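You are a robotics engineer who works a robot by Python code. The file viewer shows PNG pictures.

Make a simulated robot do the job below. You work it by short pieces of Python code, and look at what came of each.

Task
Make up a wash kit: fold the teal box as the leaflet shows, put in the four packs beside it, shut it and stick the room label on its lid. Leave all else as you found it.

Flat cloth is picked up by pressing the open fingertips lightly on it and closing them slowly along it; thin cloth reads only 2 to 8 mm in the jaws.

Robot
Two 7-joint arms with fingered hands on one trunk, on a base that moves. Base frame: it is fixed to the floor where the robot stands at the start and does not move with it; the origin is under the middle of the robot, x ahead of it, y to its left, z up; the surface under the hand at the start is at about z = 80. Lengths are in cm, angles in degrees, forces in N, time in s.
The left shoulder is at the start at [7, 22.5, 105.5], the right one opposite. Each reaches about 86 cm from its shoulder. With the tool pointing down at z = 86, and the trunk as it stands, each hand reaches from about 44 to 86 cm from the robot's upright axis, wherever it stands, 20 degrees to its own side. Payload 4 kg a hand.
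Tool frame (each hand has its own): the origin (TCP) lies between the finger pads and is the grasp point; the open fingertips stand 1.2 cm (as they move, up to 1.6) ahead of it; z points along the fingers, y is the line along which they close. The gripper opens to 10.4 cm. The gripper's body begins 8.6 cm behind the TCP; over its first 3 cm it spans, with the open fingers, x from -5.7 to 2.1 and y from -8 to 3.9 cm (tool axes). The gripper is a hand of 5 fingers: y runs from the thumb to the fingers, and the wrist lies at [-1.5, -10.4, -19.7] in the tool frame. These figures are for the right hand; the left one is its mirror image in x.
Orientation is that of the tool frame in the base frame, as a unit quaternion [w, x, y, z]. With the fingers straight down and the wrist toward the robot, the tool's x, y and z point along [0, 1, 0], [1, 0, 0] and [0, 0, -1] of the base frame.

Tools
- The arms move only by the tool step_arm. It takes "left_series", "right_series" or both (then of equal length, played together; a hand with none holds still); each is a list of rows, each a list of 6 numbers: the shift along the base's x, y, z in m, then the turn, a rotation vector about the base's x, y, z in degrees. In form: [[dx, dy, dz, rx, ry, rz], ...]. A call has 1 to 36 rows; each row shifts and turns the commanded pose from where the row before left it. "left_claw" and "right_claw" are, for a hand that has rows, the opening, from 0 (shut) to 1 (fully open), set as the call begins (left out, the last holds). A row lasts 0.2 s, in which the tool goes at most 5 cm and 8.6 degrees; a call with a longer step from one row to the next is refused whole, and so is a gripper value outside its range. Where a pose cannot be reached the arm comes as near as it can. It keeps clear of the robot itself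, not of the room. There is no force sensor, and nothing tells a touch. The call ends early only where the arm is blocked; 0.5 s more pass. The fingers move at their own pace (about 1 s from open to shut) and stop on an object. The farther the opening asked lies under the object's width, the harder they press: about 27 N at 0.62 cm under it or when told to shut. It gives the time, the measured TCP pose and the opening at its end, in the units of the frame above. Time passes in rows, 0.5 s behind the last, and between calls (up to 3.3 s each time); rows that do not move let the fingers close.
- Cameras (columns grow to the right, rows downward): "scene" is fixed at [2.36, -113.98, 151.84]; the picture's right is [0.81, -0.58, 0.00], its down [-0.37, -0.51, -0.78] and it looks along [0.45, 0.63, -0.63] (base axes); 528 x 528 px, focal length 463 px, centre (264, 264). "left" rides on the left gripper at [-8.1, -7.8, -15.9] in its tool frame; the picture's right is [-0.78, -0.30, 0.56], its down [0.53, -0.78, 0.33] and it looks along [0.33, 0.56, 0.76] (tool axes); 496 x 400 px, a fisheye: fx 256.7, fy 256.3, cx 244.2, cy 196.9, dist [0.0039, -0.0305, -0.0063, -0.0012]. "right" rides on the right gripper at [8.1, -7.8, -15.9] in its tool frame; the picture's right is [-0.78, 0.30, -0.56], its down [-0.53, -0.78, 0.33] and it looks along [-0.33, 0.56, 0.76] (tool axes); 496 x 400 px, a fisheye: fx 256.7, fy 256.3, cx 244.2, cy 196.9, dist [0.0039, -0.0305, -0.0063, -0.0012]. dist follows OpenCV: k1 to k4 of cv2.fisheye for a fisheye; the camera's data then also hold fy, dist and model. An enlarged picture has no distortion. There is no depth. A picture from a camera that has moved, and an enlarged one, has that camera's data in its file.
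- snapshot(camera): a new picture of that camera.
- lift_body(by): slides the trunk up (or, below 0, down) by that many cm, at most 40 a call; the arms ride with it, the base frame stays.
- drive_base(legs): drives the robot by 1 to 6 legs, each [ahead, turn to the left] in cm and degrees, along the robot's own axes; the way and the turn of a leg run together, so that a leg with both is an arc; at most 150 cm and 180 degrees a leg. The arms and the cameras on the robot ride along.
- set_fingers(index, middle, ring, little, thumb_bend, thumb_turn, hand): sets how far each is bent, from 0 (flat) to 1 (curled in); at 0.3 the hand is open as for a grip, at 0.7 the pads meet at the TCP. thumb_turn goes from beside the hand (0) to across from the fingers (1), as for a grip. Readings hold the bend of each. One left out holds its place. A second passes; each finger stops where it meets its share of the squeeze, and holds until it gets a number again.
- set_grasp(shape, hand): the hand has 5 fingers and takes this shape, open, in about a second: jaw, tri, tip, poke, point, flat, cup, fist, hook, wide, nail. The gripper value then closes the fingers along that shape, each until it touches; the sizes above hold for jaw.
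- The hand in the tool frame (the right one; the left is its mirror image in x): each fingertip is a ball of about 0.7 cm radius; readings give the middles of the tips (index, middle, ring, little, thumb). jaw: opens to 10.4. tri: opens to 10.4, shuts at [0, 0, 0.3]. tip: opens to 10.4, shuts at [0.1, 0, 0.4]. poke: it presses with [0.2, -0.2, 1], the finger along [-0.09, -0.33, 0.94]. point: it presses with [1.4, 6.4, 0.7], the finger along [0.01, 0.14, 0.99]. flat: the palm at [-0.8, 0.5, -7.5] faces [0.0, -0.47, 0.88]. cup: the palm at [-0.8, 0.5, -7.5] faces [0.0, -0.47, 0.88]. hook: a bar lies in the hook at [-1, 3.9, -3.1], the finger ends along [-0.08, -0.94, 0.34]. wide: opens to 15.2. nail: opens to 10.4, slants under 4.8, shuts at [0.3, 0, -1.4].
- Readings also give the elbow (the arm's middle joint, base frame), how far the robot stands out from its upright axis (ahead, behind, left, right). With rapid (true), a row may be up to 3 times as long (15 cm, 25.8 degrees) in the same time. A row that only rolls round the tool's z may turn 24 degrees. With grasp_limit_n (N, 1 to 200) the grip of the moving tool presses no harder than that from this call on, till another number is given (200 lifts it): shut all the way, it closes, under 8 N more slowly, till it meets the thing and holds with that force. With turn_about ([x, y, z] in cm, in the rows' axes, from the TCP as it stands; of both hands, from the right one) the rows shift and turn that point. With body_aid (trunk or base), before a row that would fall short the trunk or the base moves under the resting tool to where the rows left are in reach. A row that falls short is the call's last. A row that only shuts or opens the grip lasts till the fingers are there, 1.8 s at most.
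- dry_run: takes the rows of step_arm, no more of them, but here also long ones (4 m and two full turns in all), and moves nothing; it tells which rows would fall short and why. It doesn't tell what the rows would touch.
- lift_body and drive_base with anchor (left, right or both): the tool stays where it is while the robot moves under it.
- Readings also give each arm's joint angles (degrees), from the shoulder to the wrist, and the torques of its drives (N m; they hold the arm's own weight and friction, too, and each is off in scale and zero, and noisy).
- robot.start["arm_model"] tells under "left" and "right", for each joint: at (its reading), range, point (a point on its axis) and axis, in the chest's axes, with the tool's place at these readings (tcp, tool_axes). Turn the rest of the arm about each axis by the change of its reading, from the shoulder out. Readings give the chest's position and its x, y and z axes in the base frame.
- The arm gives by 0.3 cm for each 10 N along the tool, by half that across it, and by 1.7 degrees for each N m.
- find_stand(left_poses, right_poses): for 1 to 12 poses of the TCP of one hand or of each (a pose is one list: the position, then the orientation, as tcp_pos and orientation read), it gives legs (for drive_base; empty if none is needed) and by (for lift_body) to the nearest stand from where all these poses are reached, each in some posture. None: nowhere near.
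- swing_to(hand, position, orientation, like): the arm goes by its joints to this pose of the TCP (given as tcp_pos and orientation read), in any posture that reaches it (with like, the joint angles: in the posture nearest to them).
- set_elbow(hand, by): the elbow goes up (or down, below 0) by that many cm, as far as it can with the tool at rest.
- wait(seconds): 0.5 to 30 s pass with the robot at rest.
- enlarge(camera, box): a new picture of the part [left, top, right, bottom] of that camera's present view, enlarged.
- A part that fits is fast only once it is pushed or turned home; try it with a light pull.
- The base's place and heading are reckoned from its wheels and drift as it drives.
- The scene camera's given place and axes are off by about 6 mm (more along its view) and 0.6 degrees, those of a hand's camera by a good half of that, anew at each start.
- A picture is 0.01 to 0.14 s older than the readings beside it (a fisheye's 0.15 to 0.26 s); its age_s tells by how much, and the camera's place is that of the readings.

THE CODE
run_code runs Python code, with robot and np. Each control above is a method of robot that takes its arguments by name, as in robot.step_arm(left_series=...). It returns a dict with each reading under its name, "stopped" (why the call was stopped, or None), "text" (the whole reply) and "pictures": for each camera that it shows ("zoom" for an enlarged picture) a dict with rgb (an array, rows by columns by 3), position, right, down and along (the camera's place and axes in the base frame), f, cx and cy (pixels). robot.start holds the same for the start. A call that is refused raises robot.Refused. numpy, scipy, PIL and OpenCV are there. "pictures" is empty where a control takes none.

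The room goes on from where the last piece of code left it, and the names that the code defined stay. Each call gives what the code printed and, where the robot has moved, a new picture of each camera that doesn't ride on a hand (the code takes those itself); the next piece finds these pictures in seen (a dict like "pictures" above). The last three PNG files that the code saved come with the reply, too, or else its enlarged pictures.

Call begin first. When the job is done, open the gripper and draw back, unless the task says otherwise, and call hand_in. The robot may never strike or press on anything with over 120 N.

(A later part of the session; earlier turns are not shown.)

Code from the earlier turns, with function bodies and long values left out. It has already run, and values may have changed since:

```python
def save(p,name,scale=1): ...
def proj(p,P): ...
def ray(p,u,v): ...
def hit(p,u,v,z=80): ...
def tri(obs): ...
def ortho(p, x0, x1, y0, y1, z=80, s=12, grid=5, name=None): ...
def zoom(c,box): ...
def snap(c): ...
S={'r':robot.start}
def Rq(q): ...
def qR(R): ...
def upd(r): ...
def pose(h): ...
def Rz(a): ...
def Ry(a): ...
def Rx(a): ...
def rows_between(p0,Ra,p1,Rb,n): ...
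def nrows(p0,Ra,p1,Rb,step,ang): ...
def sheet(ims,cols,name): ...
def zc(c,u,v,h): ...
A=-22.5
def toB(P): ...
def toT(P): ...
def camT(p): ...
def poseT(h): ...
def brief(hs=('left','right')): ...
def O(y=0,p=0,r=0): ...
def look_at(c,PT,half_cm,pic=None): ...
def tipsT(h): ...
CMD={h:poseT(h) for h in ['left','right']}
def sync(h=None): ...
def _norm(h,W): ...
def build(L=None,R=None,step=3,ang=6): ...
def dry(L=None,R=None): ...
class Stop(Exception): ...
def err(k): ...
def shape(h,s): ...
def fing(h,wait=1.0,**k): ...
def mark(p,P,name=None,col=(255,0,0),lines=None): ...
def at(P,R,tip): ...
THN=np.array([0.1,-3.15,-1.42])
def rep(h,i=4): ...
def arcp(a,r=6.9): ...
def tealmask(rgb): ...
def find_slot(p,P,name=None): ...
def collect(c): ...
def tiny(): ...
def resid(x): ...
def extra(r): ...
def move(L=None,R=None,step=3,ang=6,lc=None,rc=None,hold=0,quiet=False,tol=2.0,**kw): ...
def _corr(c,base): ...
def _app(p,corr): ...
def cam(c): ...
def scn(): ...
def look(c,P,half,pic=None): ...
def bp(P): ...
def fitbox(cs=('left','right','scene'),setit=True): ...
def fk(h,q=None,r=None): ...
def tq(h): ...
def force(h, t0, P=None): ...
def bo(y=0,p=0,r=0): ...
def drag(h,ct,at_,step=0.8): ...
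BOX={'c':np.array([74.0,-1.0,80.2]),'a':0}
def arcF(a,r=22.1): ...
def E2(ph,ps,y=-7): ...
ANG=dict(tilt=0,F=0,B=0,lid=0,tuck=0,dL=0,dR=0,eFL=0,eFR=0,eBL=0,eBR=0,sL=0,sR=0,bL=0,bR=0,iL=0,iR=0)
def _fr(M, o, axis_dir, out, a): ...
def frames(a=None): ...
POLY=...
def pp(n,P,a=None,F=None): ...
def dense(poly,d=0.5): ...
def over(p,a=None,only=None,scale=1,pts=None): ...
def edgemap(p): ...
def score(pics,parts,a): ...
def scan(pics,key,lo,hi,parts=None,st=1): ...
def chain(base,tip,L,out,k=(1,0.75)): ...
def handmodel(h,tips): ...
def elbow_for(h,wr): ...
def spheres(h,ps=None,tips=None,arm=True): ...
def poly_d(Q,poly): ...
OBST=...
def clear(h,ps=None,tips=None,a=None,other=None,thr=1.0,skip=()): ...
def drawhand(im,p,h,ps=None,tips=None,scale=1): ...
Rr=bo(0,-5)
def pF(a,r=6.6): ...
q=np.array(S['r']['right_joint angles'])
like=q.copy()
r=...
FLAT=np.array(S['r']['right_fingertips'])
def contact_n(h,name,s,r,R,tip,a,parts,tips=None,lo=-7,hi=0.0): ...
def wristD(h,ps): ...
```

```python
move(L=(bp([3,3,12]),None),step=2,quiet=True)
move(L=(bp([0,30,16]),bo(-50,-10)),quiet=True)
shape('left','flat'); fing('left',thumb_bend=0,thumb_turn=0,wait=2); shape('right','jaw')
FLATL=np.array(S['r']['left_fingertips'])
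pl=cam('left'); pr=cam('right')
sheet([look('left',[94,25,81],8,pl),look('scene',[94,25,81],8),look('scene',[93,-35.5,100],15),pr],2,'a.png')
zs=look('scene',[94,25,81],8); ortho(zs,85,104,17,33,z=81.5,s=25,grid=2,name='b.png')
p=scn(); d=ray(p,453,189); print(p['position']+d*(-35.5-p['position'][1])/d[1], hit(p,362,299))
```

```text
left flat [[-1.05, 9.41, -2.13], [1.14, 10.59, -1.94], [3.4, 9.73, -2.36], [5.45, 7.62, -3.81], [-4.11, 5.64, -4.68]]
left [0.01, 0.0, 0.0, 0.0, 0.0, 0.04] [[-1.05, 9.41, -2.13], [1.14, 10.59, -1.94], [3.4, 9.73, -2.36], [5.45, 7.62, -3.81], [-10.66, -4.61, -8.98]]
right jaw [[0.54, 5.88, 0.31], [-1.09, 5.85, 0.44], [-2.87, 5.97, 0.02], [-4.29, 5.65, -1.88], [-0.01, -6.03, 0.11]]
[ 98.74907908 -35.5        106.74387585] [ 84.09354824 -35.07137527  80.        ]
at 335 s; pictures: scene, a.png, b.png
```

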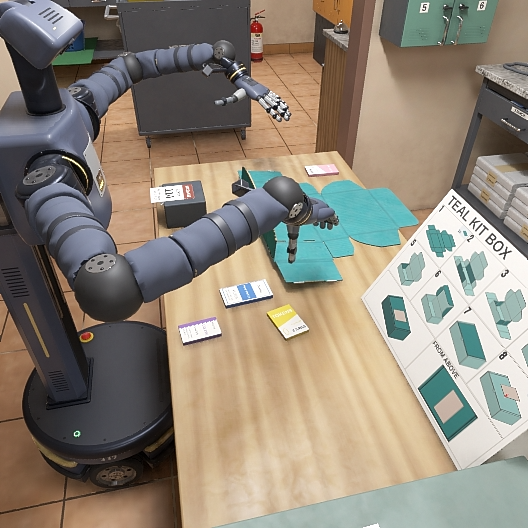

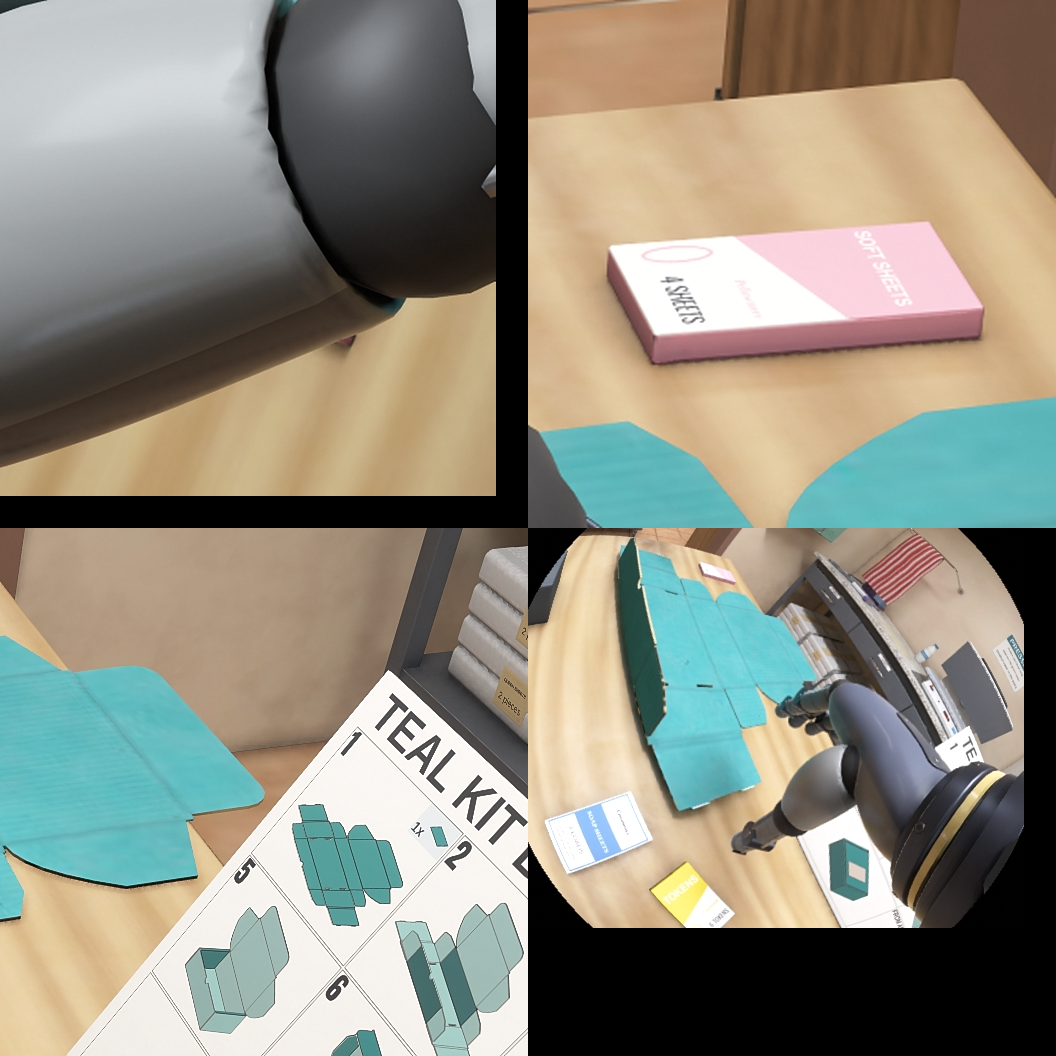

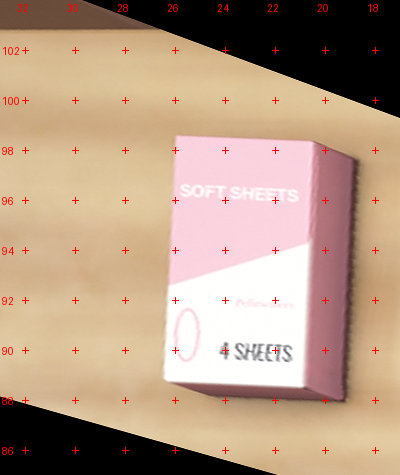

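```python
OBST['pink']=([88.7,21.3,80],[99,27.4,81.05])
for k in ['leaf1','leaf2','leaf3']: OBST.pop(k)
for i in range(7): OBST['leaf%d'%i]=([84+2.1*i,-77,80+3.85*i],[104,-34.8,80+3.85*(i+1)])
dry(R=[(bp([0,-10,14]),bo(70)),(bp([1,-2,10]),bo(80)),(bp([1,-2,0.3]),bo(80))])
print(clear('right',(bp([1,-2,1.2]),bo(80)),a={'B':75}))
move(R=[(bp([0,-10,14]),bo(70)),(bp([1,-2,8]),bo(80)),(bp([1,-2,3]),bo(80))],quiet=True)
move(R=(bp([1,-2,0.1]),None),step=1,hold=2)
fitbox()
pics=[look('scene',bp([16,-3,3]),20),cam('right'),cam('left')]
print(scan(pics,'B',0,25,['eBL','eBR','B'],0.5),scan(pics,'lid',-8,8,['lid','dR','dL','tuck'],0.5))
sheet([over(p) for p in pics],2,'a.png')
Rl=bo(-55,-12,0)
for s,r in [(16.5,1.3),(15,2.3),(13,3.6),(11.5,4.6)]:
    P=pp('lid',[s,r]); P[2]=81.2; print(np.round(P,1),clear('left',at(P,Rl,FLATL[0]),other=spheres('right'),thr=0.8))
```

```text
every row is in reach
mid3/floor:-0.2 ix3/floor:-0.1 mid3/table:0.0 ix3/table:0.1 th3/floor:0.1 ring3/floor:0.2 th3/table:0.3 ring3/table:0.4
R [74.82 -2.77 81.27] ypr [80.5 -1.6 -0.7] err [-0.15  0.1   1.17] [ 1.5 -1.  -0.1] j [89, 28, -97, 79, 114, -50, -40] elb [54, -36, 104]
box [74.05 -0.87] 1.91 n 7 res 0.34
10.5 -2.0
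[89.8 16.2 81.2] mid3/dL:0.4 mid3/table:0.4 ix3/table:0.5 lit3/pink:0.6 ring3/table:0.6
[90.8 14.7 81.2] mid3/dL:-0.6 mid2/dL:-0.4 ix3/dL:-0.2 ring3/dL:-0.1 mid3/table:0.4 ix3/table:0.5 ring2/dL:0.5 ring3/table:0.6
[92.2 12.7 81.2] mid2/dL:-0.8 mid3/dL:-0.8 ring2/dL:-0.8 ring3/dL:-0.8 ix2/dL:-0.7 ix3/dL:-0.7 lit3/dL:0.2 mid3/table:0.4 ix3/table:0.5
[93.2 11.3 81.2] ix2/dL:-0.9 lit3/dL:-0.9 mid2/dL:-0.9 ring2/dL:-0.9 ix3/dL:-0.8 ring3/dL:-0.8 mid3/dL:-0.6 ix3/lid:0.1 lit2/dL:0.1
at 352 s; pictures: scene, a.png
```

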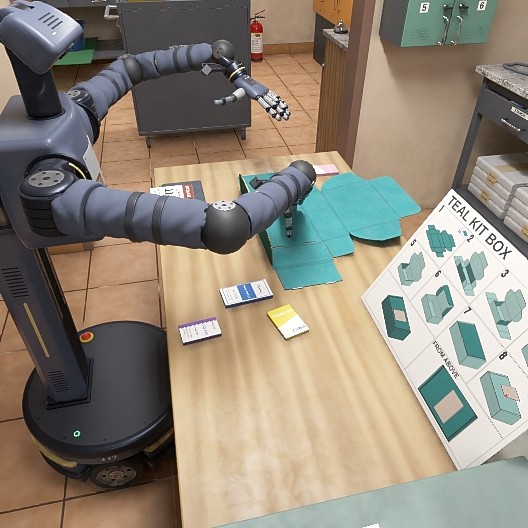

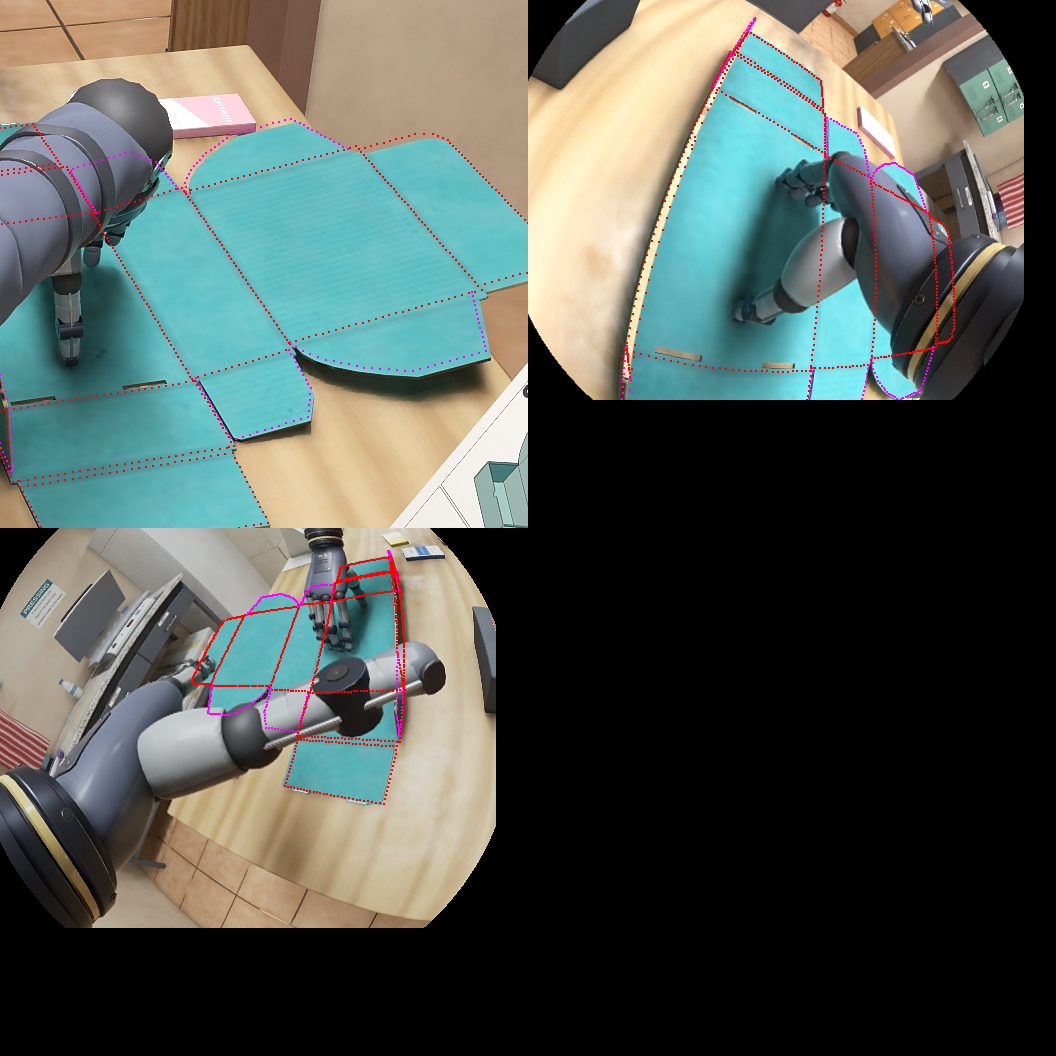

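```python
BOX['a']=1.5
def pl_(s,r,z): P=pp('lid',[s,r]); P[2]=z; return at(P,Rl,FLATL[0])
Rl=bo(-55,-12,0)
path=[]
for th,yaw,s,r in [(22,-55,12.0,4.0),(32,-58,11.3,3.8),(45,-65,10.6,3.4),(58,-73,10.2,3.0),(72,-82,9.8,2.6)]:
    n,ps=contact_n('left','lid',s,r,bo(yaw,-14),FLATL[0],{'B':th,'lid':0},['lid','dL']); path.append(ps)
    print(th,round(n,1),np.round(ps[0]+ps[1].apply(FLATL[0]),1),wristD('left',ps),clear('left',ps,a={'B':th,'lid':0},thr=0.6,other=spheres('right')))
print(clear('right',a={'B':70,'lid':12},skip=('floor','table'),thr=3))
dry(L=[pl_(16.8,1.2,86),pl_(16.8,1.2,81),pl_(13.5,3.2,81)]+path)
move(L=[pl_(16.8,1.2,87),pl_(16.8,1.2,81.05)],step=2.5,hold=1); t0=tq('left'); print(np.round(tipsT('left'),1))
sheet([look('scene',tipsT('left')[1],7),look('right',tipsT('left')[1],7)],2,'a.png')
```

```text
22 -3.9 [93.5 11.6 80.9] 60.3 mid1/dL:0.0 ix1/dL:0.1 mid3/table:0.1 ix3/table:0.2 ix2/dL:0.3 ring3/table:0.3 ring1/dL:0.4
32 -4.6 [93.4 10.9 82.3] 60.9 ix1/dL:0.0 mid1/dL:0.3
45 -5.0 [92.6 10.2 84.4] 62.4 ix1/dL:0.0 palm/dL:0.3 mid1/dL:0.6
58 -5.0 [91.1  9.8 86.5] 63.9 palm/dL:0.0 ix1/dL:0.5
72 -3.4 [87.7  9.3 88.8] 64.0 palm/dL:0.0 ix1/dL:0.5
lit3/B:1.7 lit2/B:2.3 ring3/B:2.3 ring2/B:2.9
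every row is in reach
L [85.34 24.   76.82] ypr [-53.3 -11.7   0.2] err [-0.16 -0.01 -0.09] [0.3 0.  0.2] j [73, 43, -81, 60, 119, -46, -54] elb [48, 43, 98]
[[89.7 16.1 81. ]
 [92.2 16.7 80.9]
 [93.5 18.8 81.1]
 [93.7 21.9 82.1]
 [73.  22.7 84.6]]
at 360 s; pictures: scene, a.png
```

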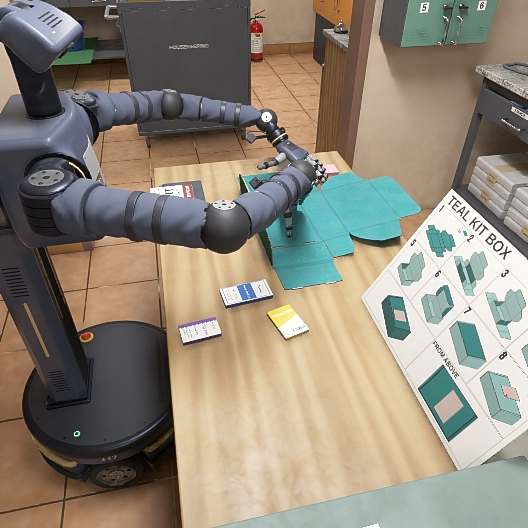

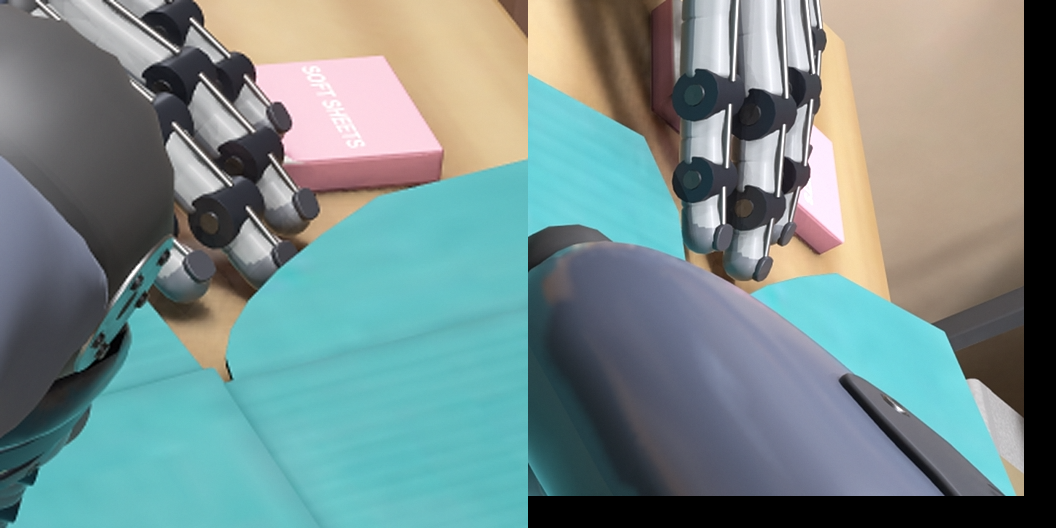

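```python
move(L=[pl_(15.2,2.3,80.9),pl_(13.8,3.2,80.9)],step=0.7,hold=1); print(force('left',t0,tipsT('left')[1]))
ims=[look('scene',tipsT('left')[1],7)]
F=force('left',t0,tipsT('left')[1])
if np.linalg.norm(F[:2])<5:
    move(L=path[:2],step=0.7,hold=1); print(force('left',t0,tipsT('left')[1]))
ims+=[look('scene',bp([12,0,6]),20)]
sheet(ims,2,'a.png')
```

```text
L [87.44 21.07 76.77] ypr [-53.1 -11.8   0. ] err [-0.11  0.01  0.01] [0.2 0.1 0.4] j [75, 37, -83, 55, 119, -46, -54] elb [50, 41, 99]
[-0.2 -1.3  1.4]
L [89.58 18.77 77.6 ] ypr [-56.4 -14.3   0.3] err [-0.    0.08 -0.22] [-0.1 -0.5  0.1] j [75, 31, -79, 45, 122, -50, -61] elb [52, 38, 98]
[ 0.3 -3.1  3.2]
at 367 s; pictures: scene, a.png
```

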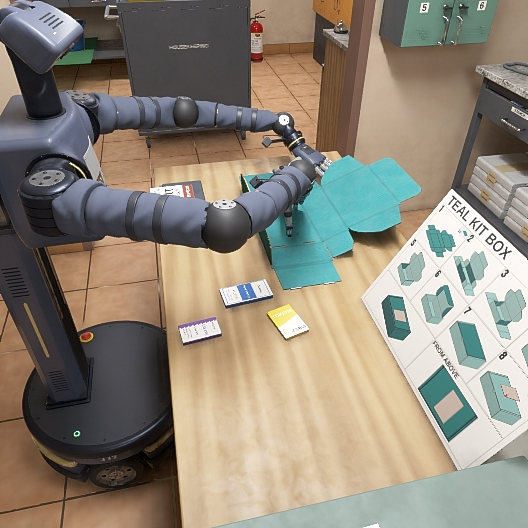

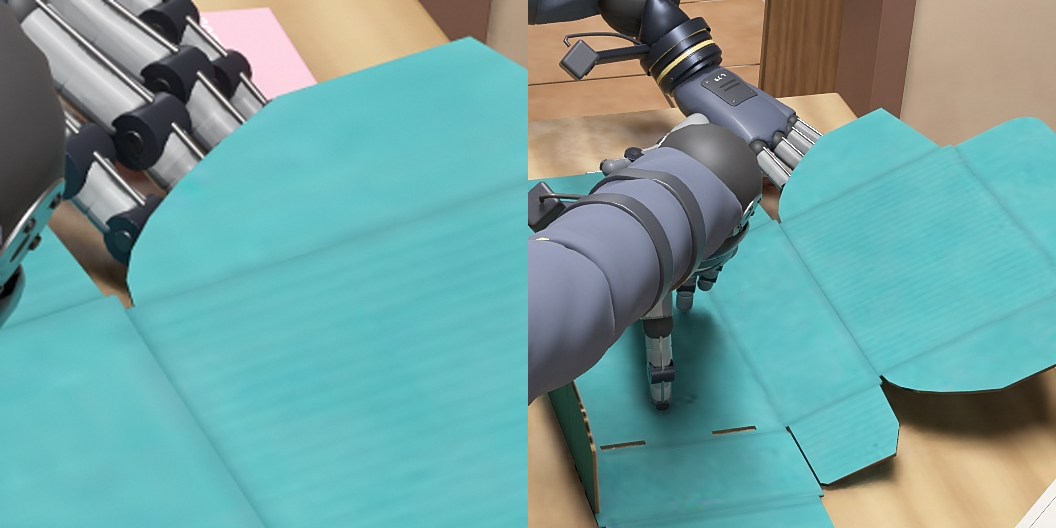

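```python
move(L=path[2:],step=1.0,ang=3,hold=1); print(force('left',t0,tipsT('left')[1]))
pics=[look('scene',bp([12,0,10]),22),cam('right'),cam('left')]
ANG['B']=65
print(scan(pics,'B',45,80,['eBL','eBR','B'],0.5),scan(pics,'lid',-8,25,['lid','dR','tuck'],0.5),scan(pics,'dL',-5,50))
sheet([over(p) for p in pics[:2]],2,'a.png')
```

```text
L [87.62 17.93 84.25] ypr [-80.3 -14.2   0.3] err [ 0.24  0.   -0.09] [-0.1 -0.3  0.3] j [83, 18, -73, 17, 125, -82, -86] elb [56, 31, 102]
[-4.5 -2.9  2.9]
57.5 6.5 23.0
at 373 s; pictures: scene, a.png
```

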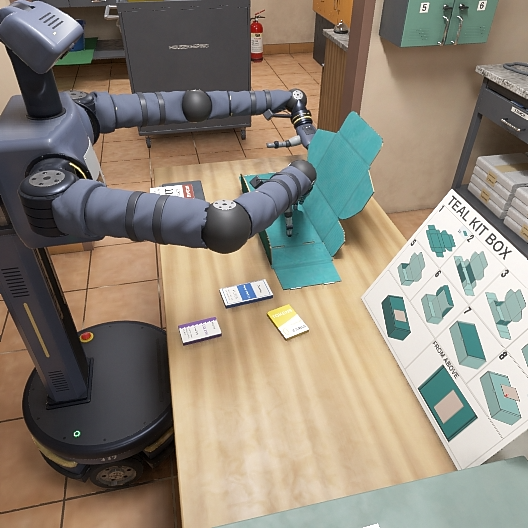

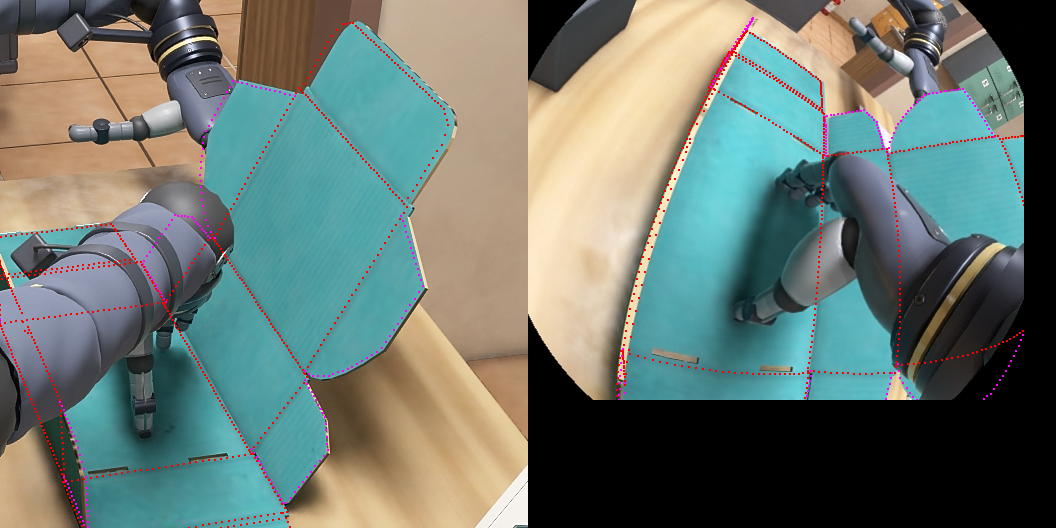

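```python
def pB(th,yaw,s=8.5,rho=9.0,pit=-14): return at(pp('B',[s,rho,-0.95],{'B':th}),bo(yaw,pit),FLATL[0])
print(np.round(tipsT('left')[0],1))
W=[pB(68,-87,9.3,9.5),pB(77,-92,9,9.2),pB(85,-95,8.8,9.0)]
for th,w in zip([68,77,85],W): print(wristD('left',w),clear('left',w,a={'B':th,'lid':4,'dL':10},other=spheres('right')))
print(clear('right',a={'B':85,'lid':5},skip=('floor','table'),thr=3))
dry(L=W)
move(L=W,step=1.0,ang=3,hold=1); print(force('left',t0,tipsT('left')[0]))
pics=[look('scene',bp([10,0,12]),22),cam('right'),cam('left')]
ANG['B']=82
print(scan(pics,'B',65,95,['eBL','eBR','B'],0.5),scan(pics,'lid',-8,25,['lid','dR','tuck'],0.5),scan(pics,'dL',-5,50))
sheet([over(p) for p in pics[:2]],2,'a.png')
```

```text
[88.2  9.3 88.7]
64.0 palm/dL:-0.5 ix1/dL:-0.2 ix2/dL:-0.1 ix2/lid:-0.1 ix3/dL:0.1 ix3/lid:0.1
64.5 ix2/dL:0.2 ix2/lid:0.2 ix3/lid:0.3 ix1/dL:0.4 ix3/dL:0.4 palm/dL:0.6
64.4 ix3/lid:0.4 ix2/dL:0.5 ix2/lid:0.5 ix3/dL:0.7 ix1/dL:0.9 ix3/B:1.0
lit3/B:0.7 lit2/B:0.9 lit1/B:1.2 lit1/lid:1.4 palm/lid:1.4 lit2/lid:1.5 ring3/B:1.8 ring2/B:1.9 ring1/B:2.3
every row is in reach
NOTE ['left hand out of reach, approached as far as the arm can: row 4 (row 4: joint 4 at its end (1 is at the shoulder); short by 0.3 cm and 3.0 degrees)']
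L [85.81 17.06 84.3 ] ypr [-87.3 -14.4  -0.2] err [ 1.11  0.4  -0.27] [-0.4  0.2  6.1] j [86, 10, -68, 2, 120, -92, -96] elb [56, 26, 104]
Traceback (most recent call last):
  File "code57", line 8, in <module>
    move(L=W,step=1.0,ang=3,hold=1); print(force('left',t0,tipsT('left')[0]))
    ~~~~^^^^^^^^^^^^^^^^^^^^^^^^^^^
  File "code31", line 25, in move
    raise Stop('move did not arrive')
Stop: move did not arrive
at 377 s; pictures: scene
```

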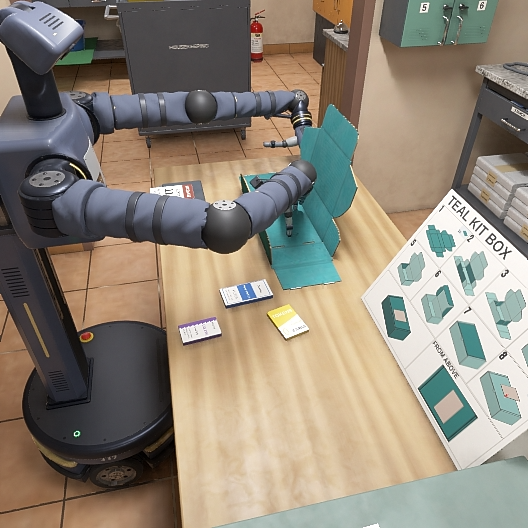

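```python
W=[pB(80,-87,9,9.2),pB(86,-88,8.8,9.0)]
print([wristD('left',w) for w in W])
move(L=W,step=1.0,ang=3,hold=1); print(force('left',t0,tipsT('left')[0]))
pics=[look('scene',bp([10,0,12]),22),cam('right'),cam('left')]
ANG['B']=82
print(scan(pics,'B',65,95,['eBL','eBR','B'],0.5),scan(pics,'lid',-8,25,['lid','dR','tuck'],0.5),scan(pics,'dL',-5,50))
sheet([over(p) for p in pics[:2]],2,'a.png')
```

```text
[np.float64(62.0), np.float64(61.5)]
L [83.43 16.97 84.52] ypr [-86.5 -13.8   0.1] err [-0.08  0.18 -0.08] [ 0.2 -0.1 -0. ] j [78, 27, -68, 41, 120, -81, -78] elb [53, 36, 100]
[-4.4 -2.   1.4]
87.0 3.0 14.0
at 382 s; pictures: scene, a.png
```

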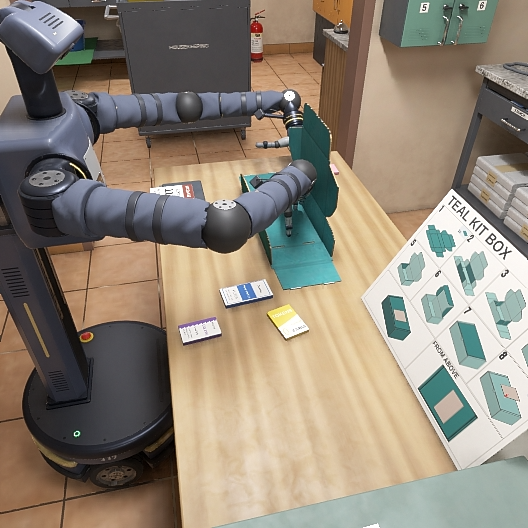

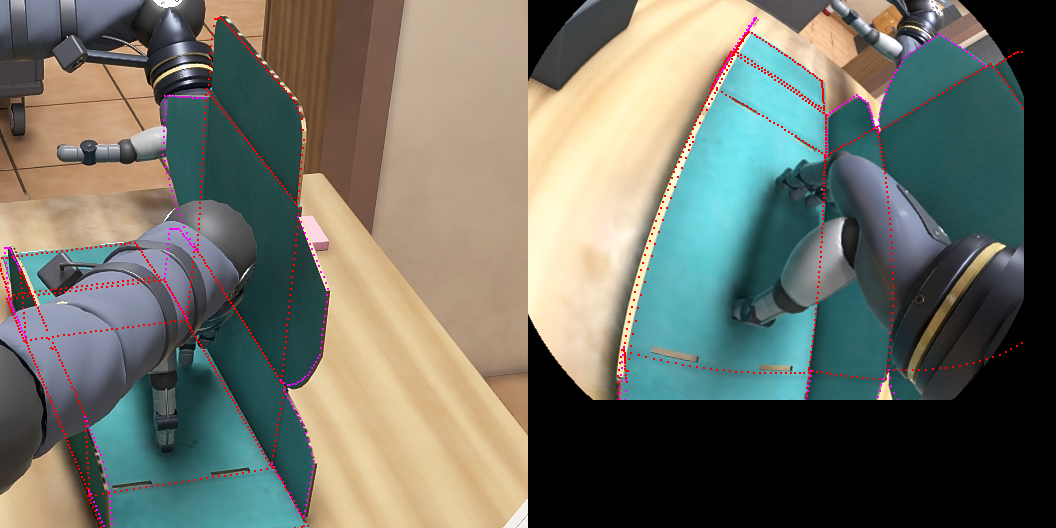

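```python
move(L=[pB(75,-83,9.2,9.3),path[4],path[3]],step=1.5,ang=4,hold=2)
move(R=(bp([0,-2,10]),None),step=2,quiet=True)
move(R=(bp([-10,2,12]),bo(10,-5)),quiet=True)
fing('right',index=0.5,middle=0.5,ring=0.5,little=0.4,thumb_bend=0.1,thumb_turn=0.5,wait=2)
HT=np.array(S['r']['right_fingertips'])
fitbox(('right','scene'))
pics=[look('scene',bp([10,0,12]),22),cam('right'),cam('left')]
ANG['B']=50; ANG['lid']=0
print(scan(pics,'B',35,70,['eBL','eBR','B'],0.5),scan(pics,'lid',-8,25,['lid','dR','tuck'],0.5),scan(pics,'dL',-5,50),scan(pics,'F',70,100,['F','eFR','eFL']))
sheet([over(p) for p in pics[:2]],2,'a.png')
for pit in [0,-5,-10]:
  for xx in [-4.0,-5.0]:
    ps=at(bp([xx,3,1.0]),bo(0,pit),HT[1]); print(pit,xx,clear('right',ps,a={'B':132,'lid':4,'dL':5},thr=2,skip=('floor','table')))
```

```text
L [89.45 18.32 82.01] ypr [-71.9 -13.6   0.1] err [-0.01  0.07 -0.04] [ 0.4  0.1 -0.4] j [80, 17, -66, 17, 117, -75, -81] elb [56, 30, 101]
right [0.5, 0.5, 0.5, 0.4, 0.0, 0.51] [[0.61, 3.22, 0.42], [-1.03, 3.29, 0.4], [-2.82, 3.32, 0.03], [-4.28, 4.77, -1.41], [7.1, -7.11, -2.93]]
box [74.31 -0.89] 0.31 n 4 res 0.12
58.0 -0.5 15.0 87.0
0 -4.0 cuff/tuck:-0.5 wrist/tuck:-0.4 fore/tuck:0.3 palm/lid:0.3 cuff/lid:0.7 mid1/lid:0.7 ring1/lid:0.8 ix1/lid:1.2 lit1/lid:1.3
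0 -5.0 cuff/tuck:0.2 wrist/tuck:0.4 palm/lid:1.0 fore/tuck:1.3 mid1/lid:1.4 palm/F:1.5 ring1/lid:1.5 lit1/F:1.6 cuff/lid:1.7
-5 -4.0 palm/lid:0.9 cuff/tuck:1.1 mid1/lid:1.3 palm/F:1.4 ring1/lid:1.4 wrist/tuck:1.4 ix1/lid:1.7 lit1/F:1.8 lit1/lid:2.0
-5 -5.0 lit1/F:1.0 palm/F:1.0 ix1/F:1.4 lit2/F:1.6 palm/lid:1.6 ring1/F:1.6 ix3/F:1.7 mid3/F:1.7 ring3/F:1.7
-10 -4.0 palm/F:0.9 lit1/F:1.2 palm/lid:1.5 ix1/F:1.7 mid1/lid:1.9 ring1/F:1.9
-10 -5.0 lit1/F:0.4 palm/F:0.5 ix1/F:0.8 ring1/F:1.0 lit2/F:1.1 mid1/F:1.3 ix3/F:1.7 mid3/F:1.7 ring3/F:1.7
at 395 s; pictures: scene, a.png
```

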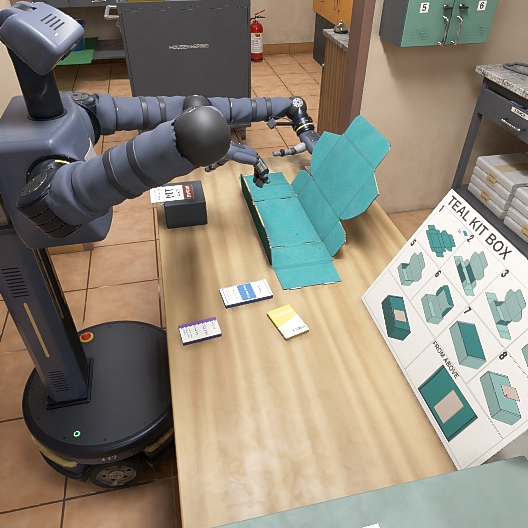

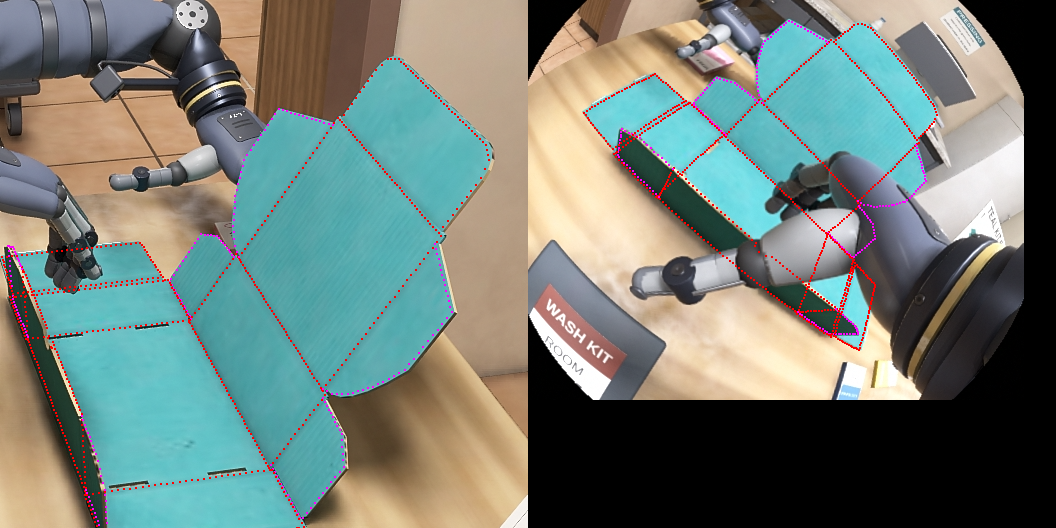

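```python
Rh=bo(0,-8)
dry(R=[at(bp([-4.3,3,10]),Rh,HT[1]),at(bp([-4.3,3,0]),Rh,HT[1])])
for z in [8,5,3,1]: print(z,clear('right',at(bp([-4.3,3,z]),Rh,HT[1]),thr=1.0,skip=('floor','table')))
move(R=[at(bp([-4.3,3,10]),Rh,HT[1]),at(bp([-4.3,3,1.8]),Rh,HT[1])],step=2,quiet=True); t0r=tq('right')
move(R=at(bp([-4.3,3,0.0]),Rh,HT[1]),step=0.7,hold=1); print(force('right',t0r,tipsT('right')[1]),np.round(tipsT('right'),1))
TH_=[(75,-83),(86,-88),(96,-92),(106,-94),(116,-95),(124,-95)]
W=[pB(t,y,8,9.0) for t,y in TH_]
for (th,_),w in zip(TH_,W): print(th,wristD('left',w),clear('left',w,a={'B':th,'lid':3,'dL':15},other=spheres('right')))
dry(L=W)
tiny()
```

```text
every row is in reach
8 
5 
3 
1 palm/F:1.0
R [66.7   3.23 80.82] ypr [ 0.5 -9.7  0.1] err [0.03 0.14 0.88] [ 0.1 -1.7  0.2] j [103, 10, -115, 112, 46, -78, 115] elb [56, -27, 112]
[ -0.3  -2.2 -15.4] [[70.   3.7 81. ]
 [70.   2.1 81. ]
 [70.   0.4 81.3]
 [71.2 -1.  83. ]
 [59.1 10.3 82.5]]
75 61.9 palm/dL:-0.6 ix1/dL:-0.5 ix2/dL:-0.5 ix2/lid:-0.5 ix3/lid:-0.2 ix1/lid:-0.1 ix3/dL:0.7 ix3/B:0.8
86 62.2 ix2/dL:0.0 ix2/lid:0.0 ix3/lid:0.0 ix1/dL:0.2 ix1/lid:0.3 ix3/B:0.8 ix3/dL:0.9 palm/dL:0.9
96 62.3 ix3/lid:0.1 ix2/lid:0.3 ix2/dL:0.5 ix1/dL:0.8 ix1/lid:0.8 ix3/B:0.8
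106 61.5 ix3/lid:0.1 ix2/lid:0.4 ix2/dL:0.8 ix3/B:0.9
116 60.4 ix3/lid:0.1 ix2/lid:0.6 ix3/B:0.9
124 59.3 ix3/lid:0.1 ix2/lid:0.7 ix3/B:0.9
every row is in reach
at 398 s; pictures: scene, t.png
```

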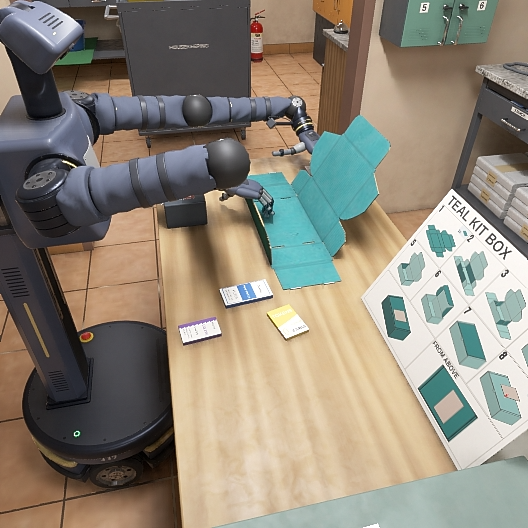

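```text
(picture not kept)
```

```python
move(L=[path[4]]+W,step=1.2,ang=4,hold=1); print(force('left',t0,tipsT('left')[0]))
pics=[look('scene',bp([0,0,10]),20),cam('right'),cam('left')]
ANG['B']=124; ANG['lid']=3
print(scan(pics[:1],'B',110,140,['eBR','B','lid','dR'],0.5),scan(pics[:1],'lid',-8,25,['lid','dR','tuck'],0.5))
sheet([over(p) for p in pics],2,'a.png')
```

```text
L [79.42 15.62 83.55] ypr [-94.5 -13.7   0.1] err [ 0.06  0.05 -0.13] [ 0.3 -0.1  0.2] j [74, 31, -65, 52, 119, -83, -78] elb [52, 38, 98]
[-5.4 -0.3  1.1]
119.0 3.0
at 402 s; pictures: scene, a.png
```

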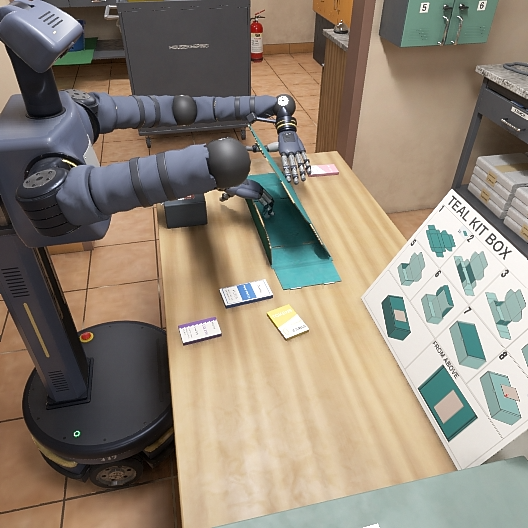

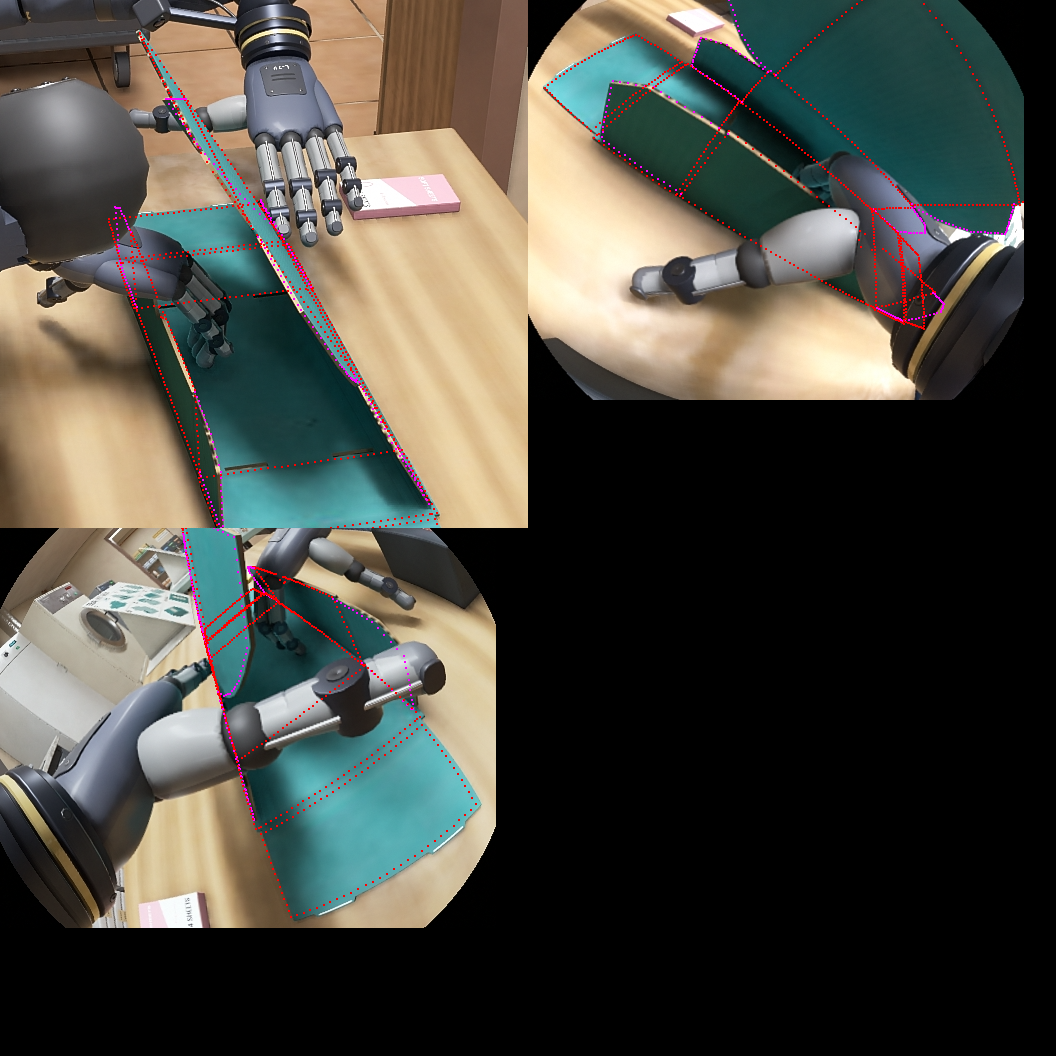

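```python
move(L=[pB(130,-95,8,9),pB(135,-95,8,9)],step=0.8,hold=1); print(force('left',t0,tipsT('left')[0]))
pics=[look('scene',bp([0,0,10]),20)]
ANG['B']=130
print(scan(pics[:1],'B',115,140,['eBR','B','lid','dR'],0.5),scan(pics[:1],'lid',-8,25,['lid','dR','tuck'],0.5)); ims=[over(pics[0])]
move(L=[pB(t,y,8,9) for t,y in [(124,-95),(112,-94),(100,-92),(88,-88),(74,-83)]],step=1.5,ang=4,hold=2)
pics=[look('scene',bp([4,0,10]),20),cam('right'),cam('left')]
ANG['lid']=0
print(scan(pics,'B',70,100,['eBR','eBL','B'],0.5),scan(pics,'lid',-8,25,['lid','dR','tuck'],0.5)); ims+=[over(p) for p in pics]
sheet(ims,2,'a.png')
```

```text
L [77.89 15.58 82.84] ypr [-94.6 -13.9   0.3] err [-0.02  0.01  0.12] [ 0.1 -0.3  0.2] j [72, 34, -65, 58, 118, -81, -76] elb [51, 39, 98]
[-5.5 -0.6 -0.1]
130.0 3.0
L [85.01 16.   83.98] ypr [-83.3 -13.5   0.3] err [-0.19  0.2  -0.09] [ 0.5 -0.2 -0.5] j [78, 24, -63, 36, 115, -80, -78] elb [54, 34, 100]
88.5 -0.5
at 406 s; pictures: scene, a.png
```

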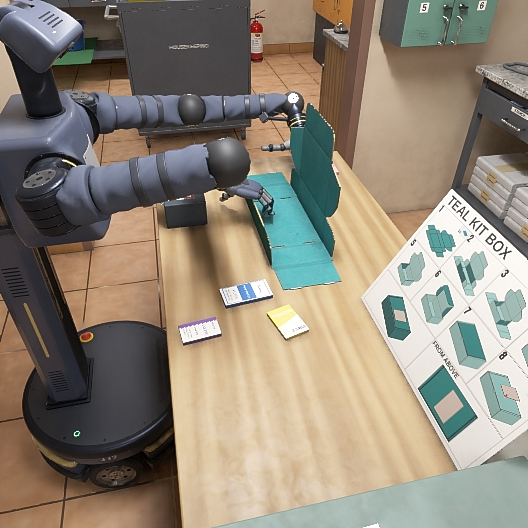

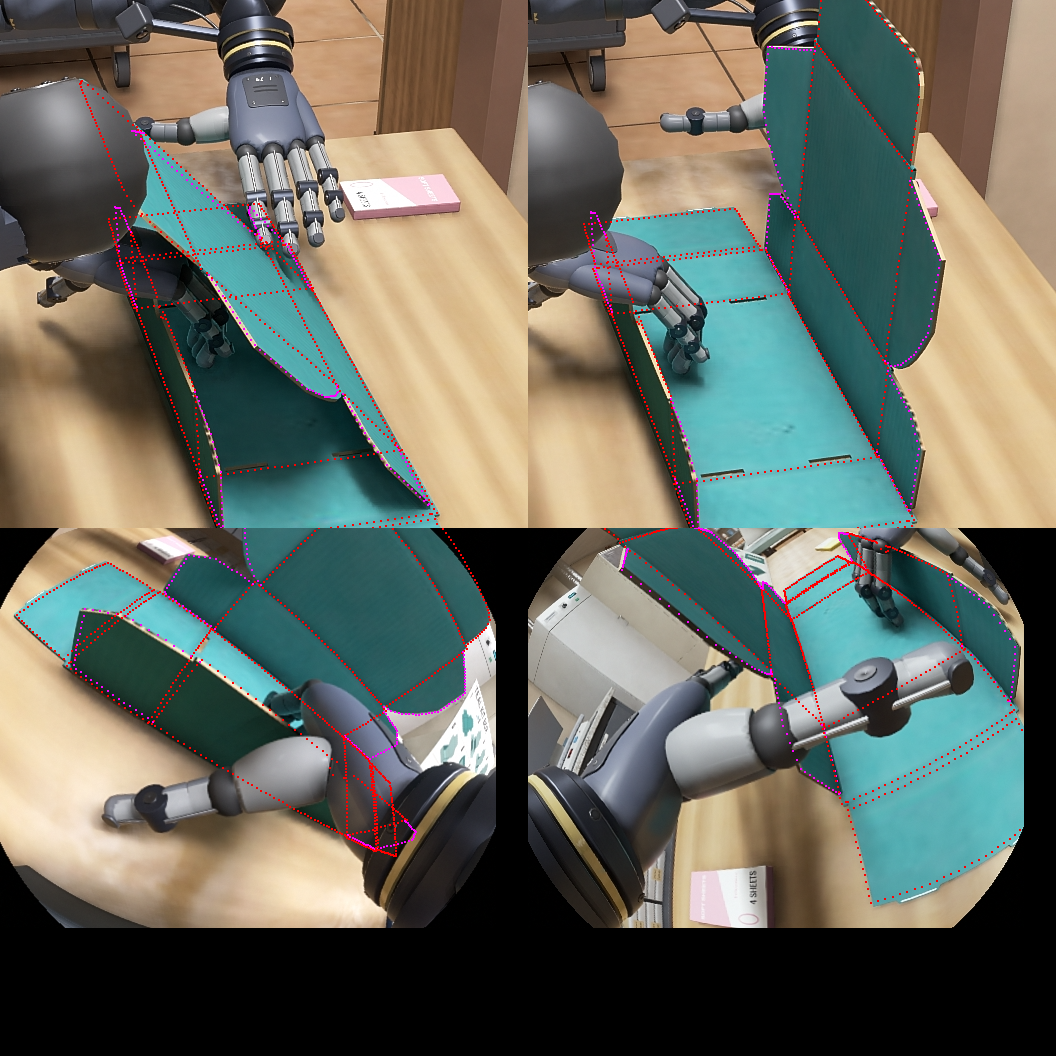

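```python
p,R_=CMD['left']
move(L=[(p+[-1,12,2],bo(-80,-10)),(p+[-8,18,4],bo(-80,0))],step=2.5,quiet=True)
fing('left',middle=1,ring=1,little=1,thumb_bend=0.3,thumb_turn=1,wait=2); fing('left',thumb_bend=0.3,thumb_turn=1,wait=2)
LP={'left':np.array(S['r']['left_fingertips'])}
def pE(h,ear,e,yaw,rad=5.6,z=3.6,off=0.9):
    sg=-1 if h=='left' else 1
    return at(pp(ear,[z,rad,-off],{ear:e}),bo(sg*yaw,0),LP[h][0])
for ear,seq in [('eBL',[(-12,72),(0,72),(30,78),(60,85),(90,90),(110,92),(130,92)]),('eFL',[(-12,90),(0,90),(30,90),(60,90),(90,90),(110,90),(130,90)])]:
    for e,yaw in seq:
        w=pE('left',ear,e,yaw); a={ear:max(e,0)}
        if ear=='eFL': a['eBL']=86
        print(ear,e,wristD('left',w),clear('left',w,a=a,other=spheres('right')))
tiny()
```

```text
left [0.0, 0.86, 0.9, 0.85, 0.3, 0.97] [[-1.22, 9.58, -2.31], [1.0, -2.05, -2.74], [2.32, -2.35, -4.15], [3.89, -1.35, -4.04], [0.0, -6.01, 0.11]]
left [0.0, 1.0, 1.0, 1.0, 0.3, 0.97] [[-1.22, 9.58, -2.31], [1.05, -0.7, -5.88], [2.58, -0.9, -6.26], [4.16, -1.14, -6.76], [0.0, -6.01, 0.11]]
eBL -12 58.3 ix2/eBL:0.5 th3/table:0.5 ix3/eBL:0.8 ix1/eBL:0.9
eBL 0 57.3 ix2/eBL:-0.5 ix3/eBL:-0.3 th3/table:0.5 ix1/eBL:0.7
eBL 30 56.5 ix3/eBL:0.0 ix2/eBL:0.4 th3/table:0.6
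eBL 60 56.2 ix3/eBL:0.0 th3/table:0.6
eBL 90 56.2 ix3/eBL:0.0 th3/iL:0.6 th3/table:0.7
eBL 110 56.6 ix3/eBL:0.0 th3/iL:0.4 th3/table:0.7 palm/dL:0.8
eBL 130 57.2 palm/dL:-0.6 ring1/dL:-0.3 ix3/eBL:0.0 th3/iL:0.4 mid1/dL:0.7 th3/table:0.7 ix2/eBL:0.9
eFL -12 45.7 th3/table:0.4 ix2/eFL:0.9
eFL 0 46.9 ix2/eFL:-0.2 ix3/eFL:-0.1 th3/table:0.5 ix1/eFL:0.9
eFL 30 49.6 ix3/eFL:0.0 ix2/eFL:0.5 th3/table:0.6
eFL 60 51.4 ix3/eFL:0.0 th3/table:0.8
eFL 90 52.1 ix3/eFL:0.0 th3/iL:0.8 th3/table:0.8
eFL 110 51.8 ix3/eFL:0.0 th3/iL:0.6 th3/table:0.8
eFL 130 50.8 ix3/eFL:0.0 th3/iL:0.5 th3/table:0.8 ix3/other-ix2:2.2
at 415 s; pictures: scene, t.png
```

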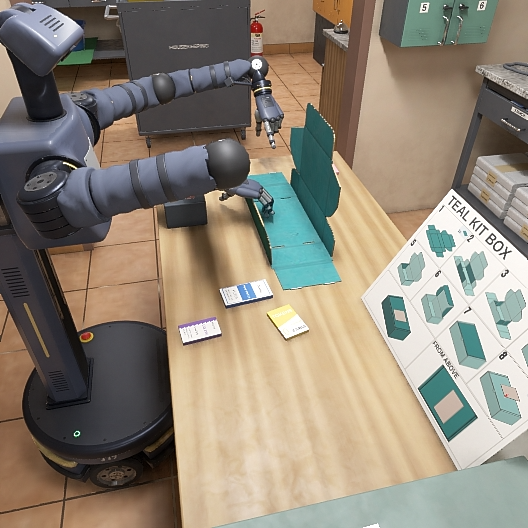

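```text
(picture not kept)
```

```python
def ear(h,name,seq,back,z=3.9):
    k=h[0].upper(); oh='right' if h=='left' else 'left'
    W=[pE(h,name,e,y,z=z) for e,y in seq]
    for (e,y),w in zip(seq,W):
        c=clear(h,w,a={name:max(e,0)},other=spheres(oh),thr=0.5,skip=(name,))
        if c: print(e,c)
    return W,[pE(h,name,e,y,z=z) for e,y in back]
W,Wb=ear('left','eBL',[(-14,74),(0,74),(20,76),(40,78),(60,78),(80,76),(100,72),(115,70),(130,68)],[(115,70),(100,72),(85,74),(70,76)])
p0=W[0]; move(L=[(p0[0]+[0,7,3],p0[1]),(p0[0]+[0,5,0],p0[1]),p0],step=2,quiet=True); t0=tq('left')
move(L=W[1:],step=1.2,hold=1); print(force('left',t0,tipsT('left')[0]))
pics=[look('scene',bp([2,11,4]),11),cam('right'),cam('left')]
print('bent',scan(pics,'eBL',90,145)); ims=[over(pics[0],only=['eBL','B']),over(pics[1],only=['eBL','B'])]
move(L=Wb,step=1.5,hold=2,quiet=True)
pics=[look('scene',bp([2,11,4]),11),cam('right'),cam('left')]
print('rest',scan(pics,'eBL',60,110)); ims+=[over(pics[0],only=['eBL','B']),over(pics[2],only=['eBL','B'])]
sheet(ims,2,'a.png')
```

```text
L [74.46 17.12 81.95] ypr [-68.1  -0.1   0.5] err [-0.08 -0.02  0.1 ] [ 0.1 -0.5 -0.4] j [75, 47, -75, 88, 99, -62, -33] elb [47, 45, 100]
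[ 1.7 -0.9 -0.5]
bent 132.0
rest 85.0
at 424 s; pictures: scene, a.png
```

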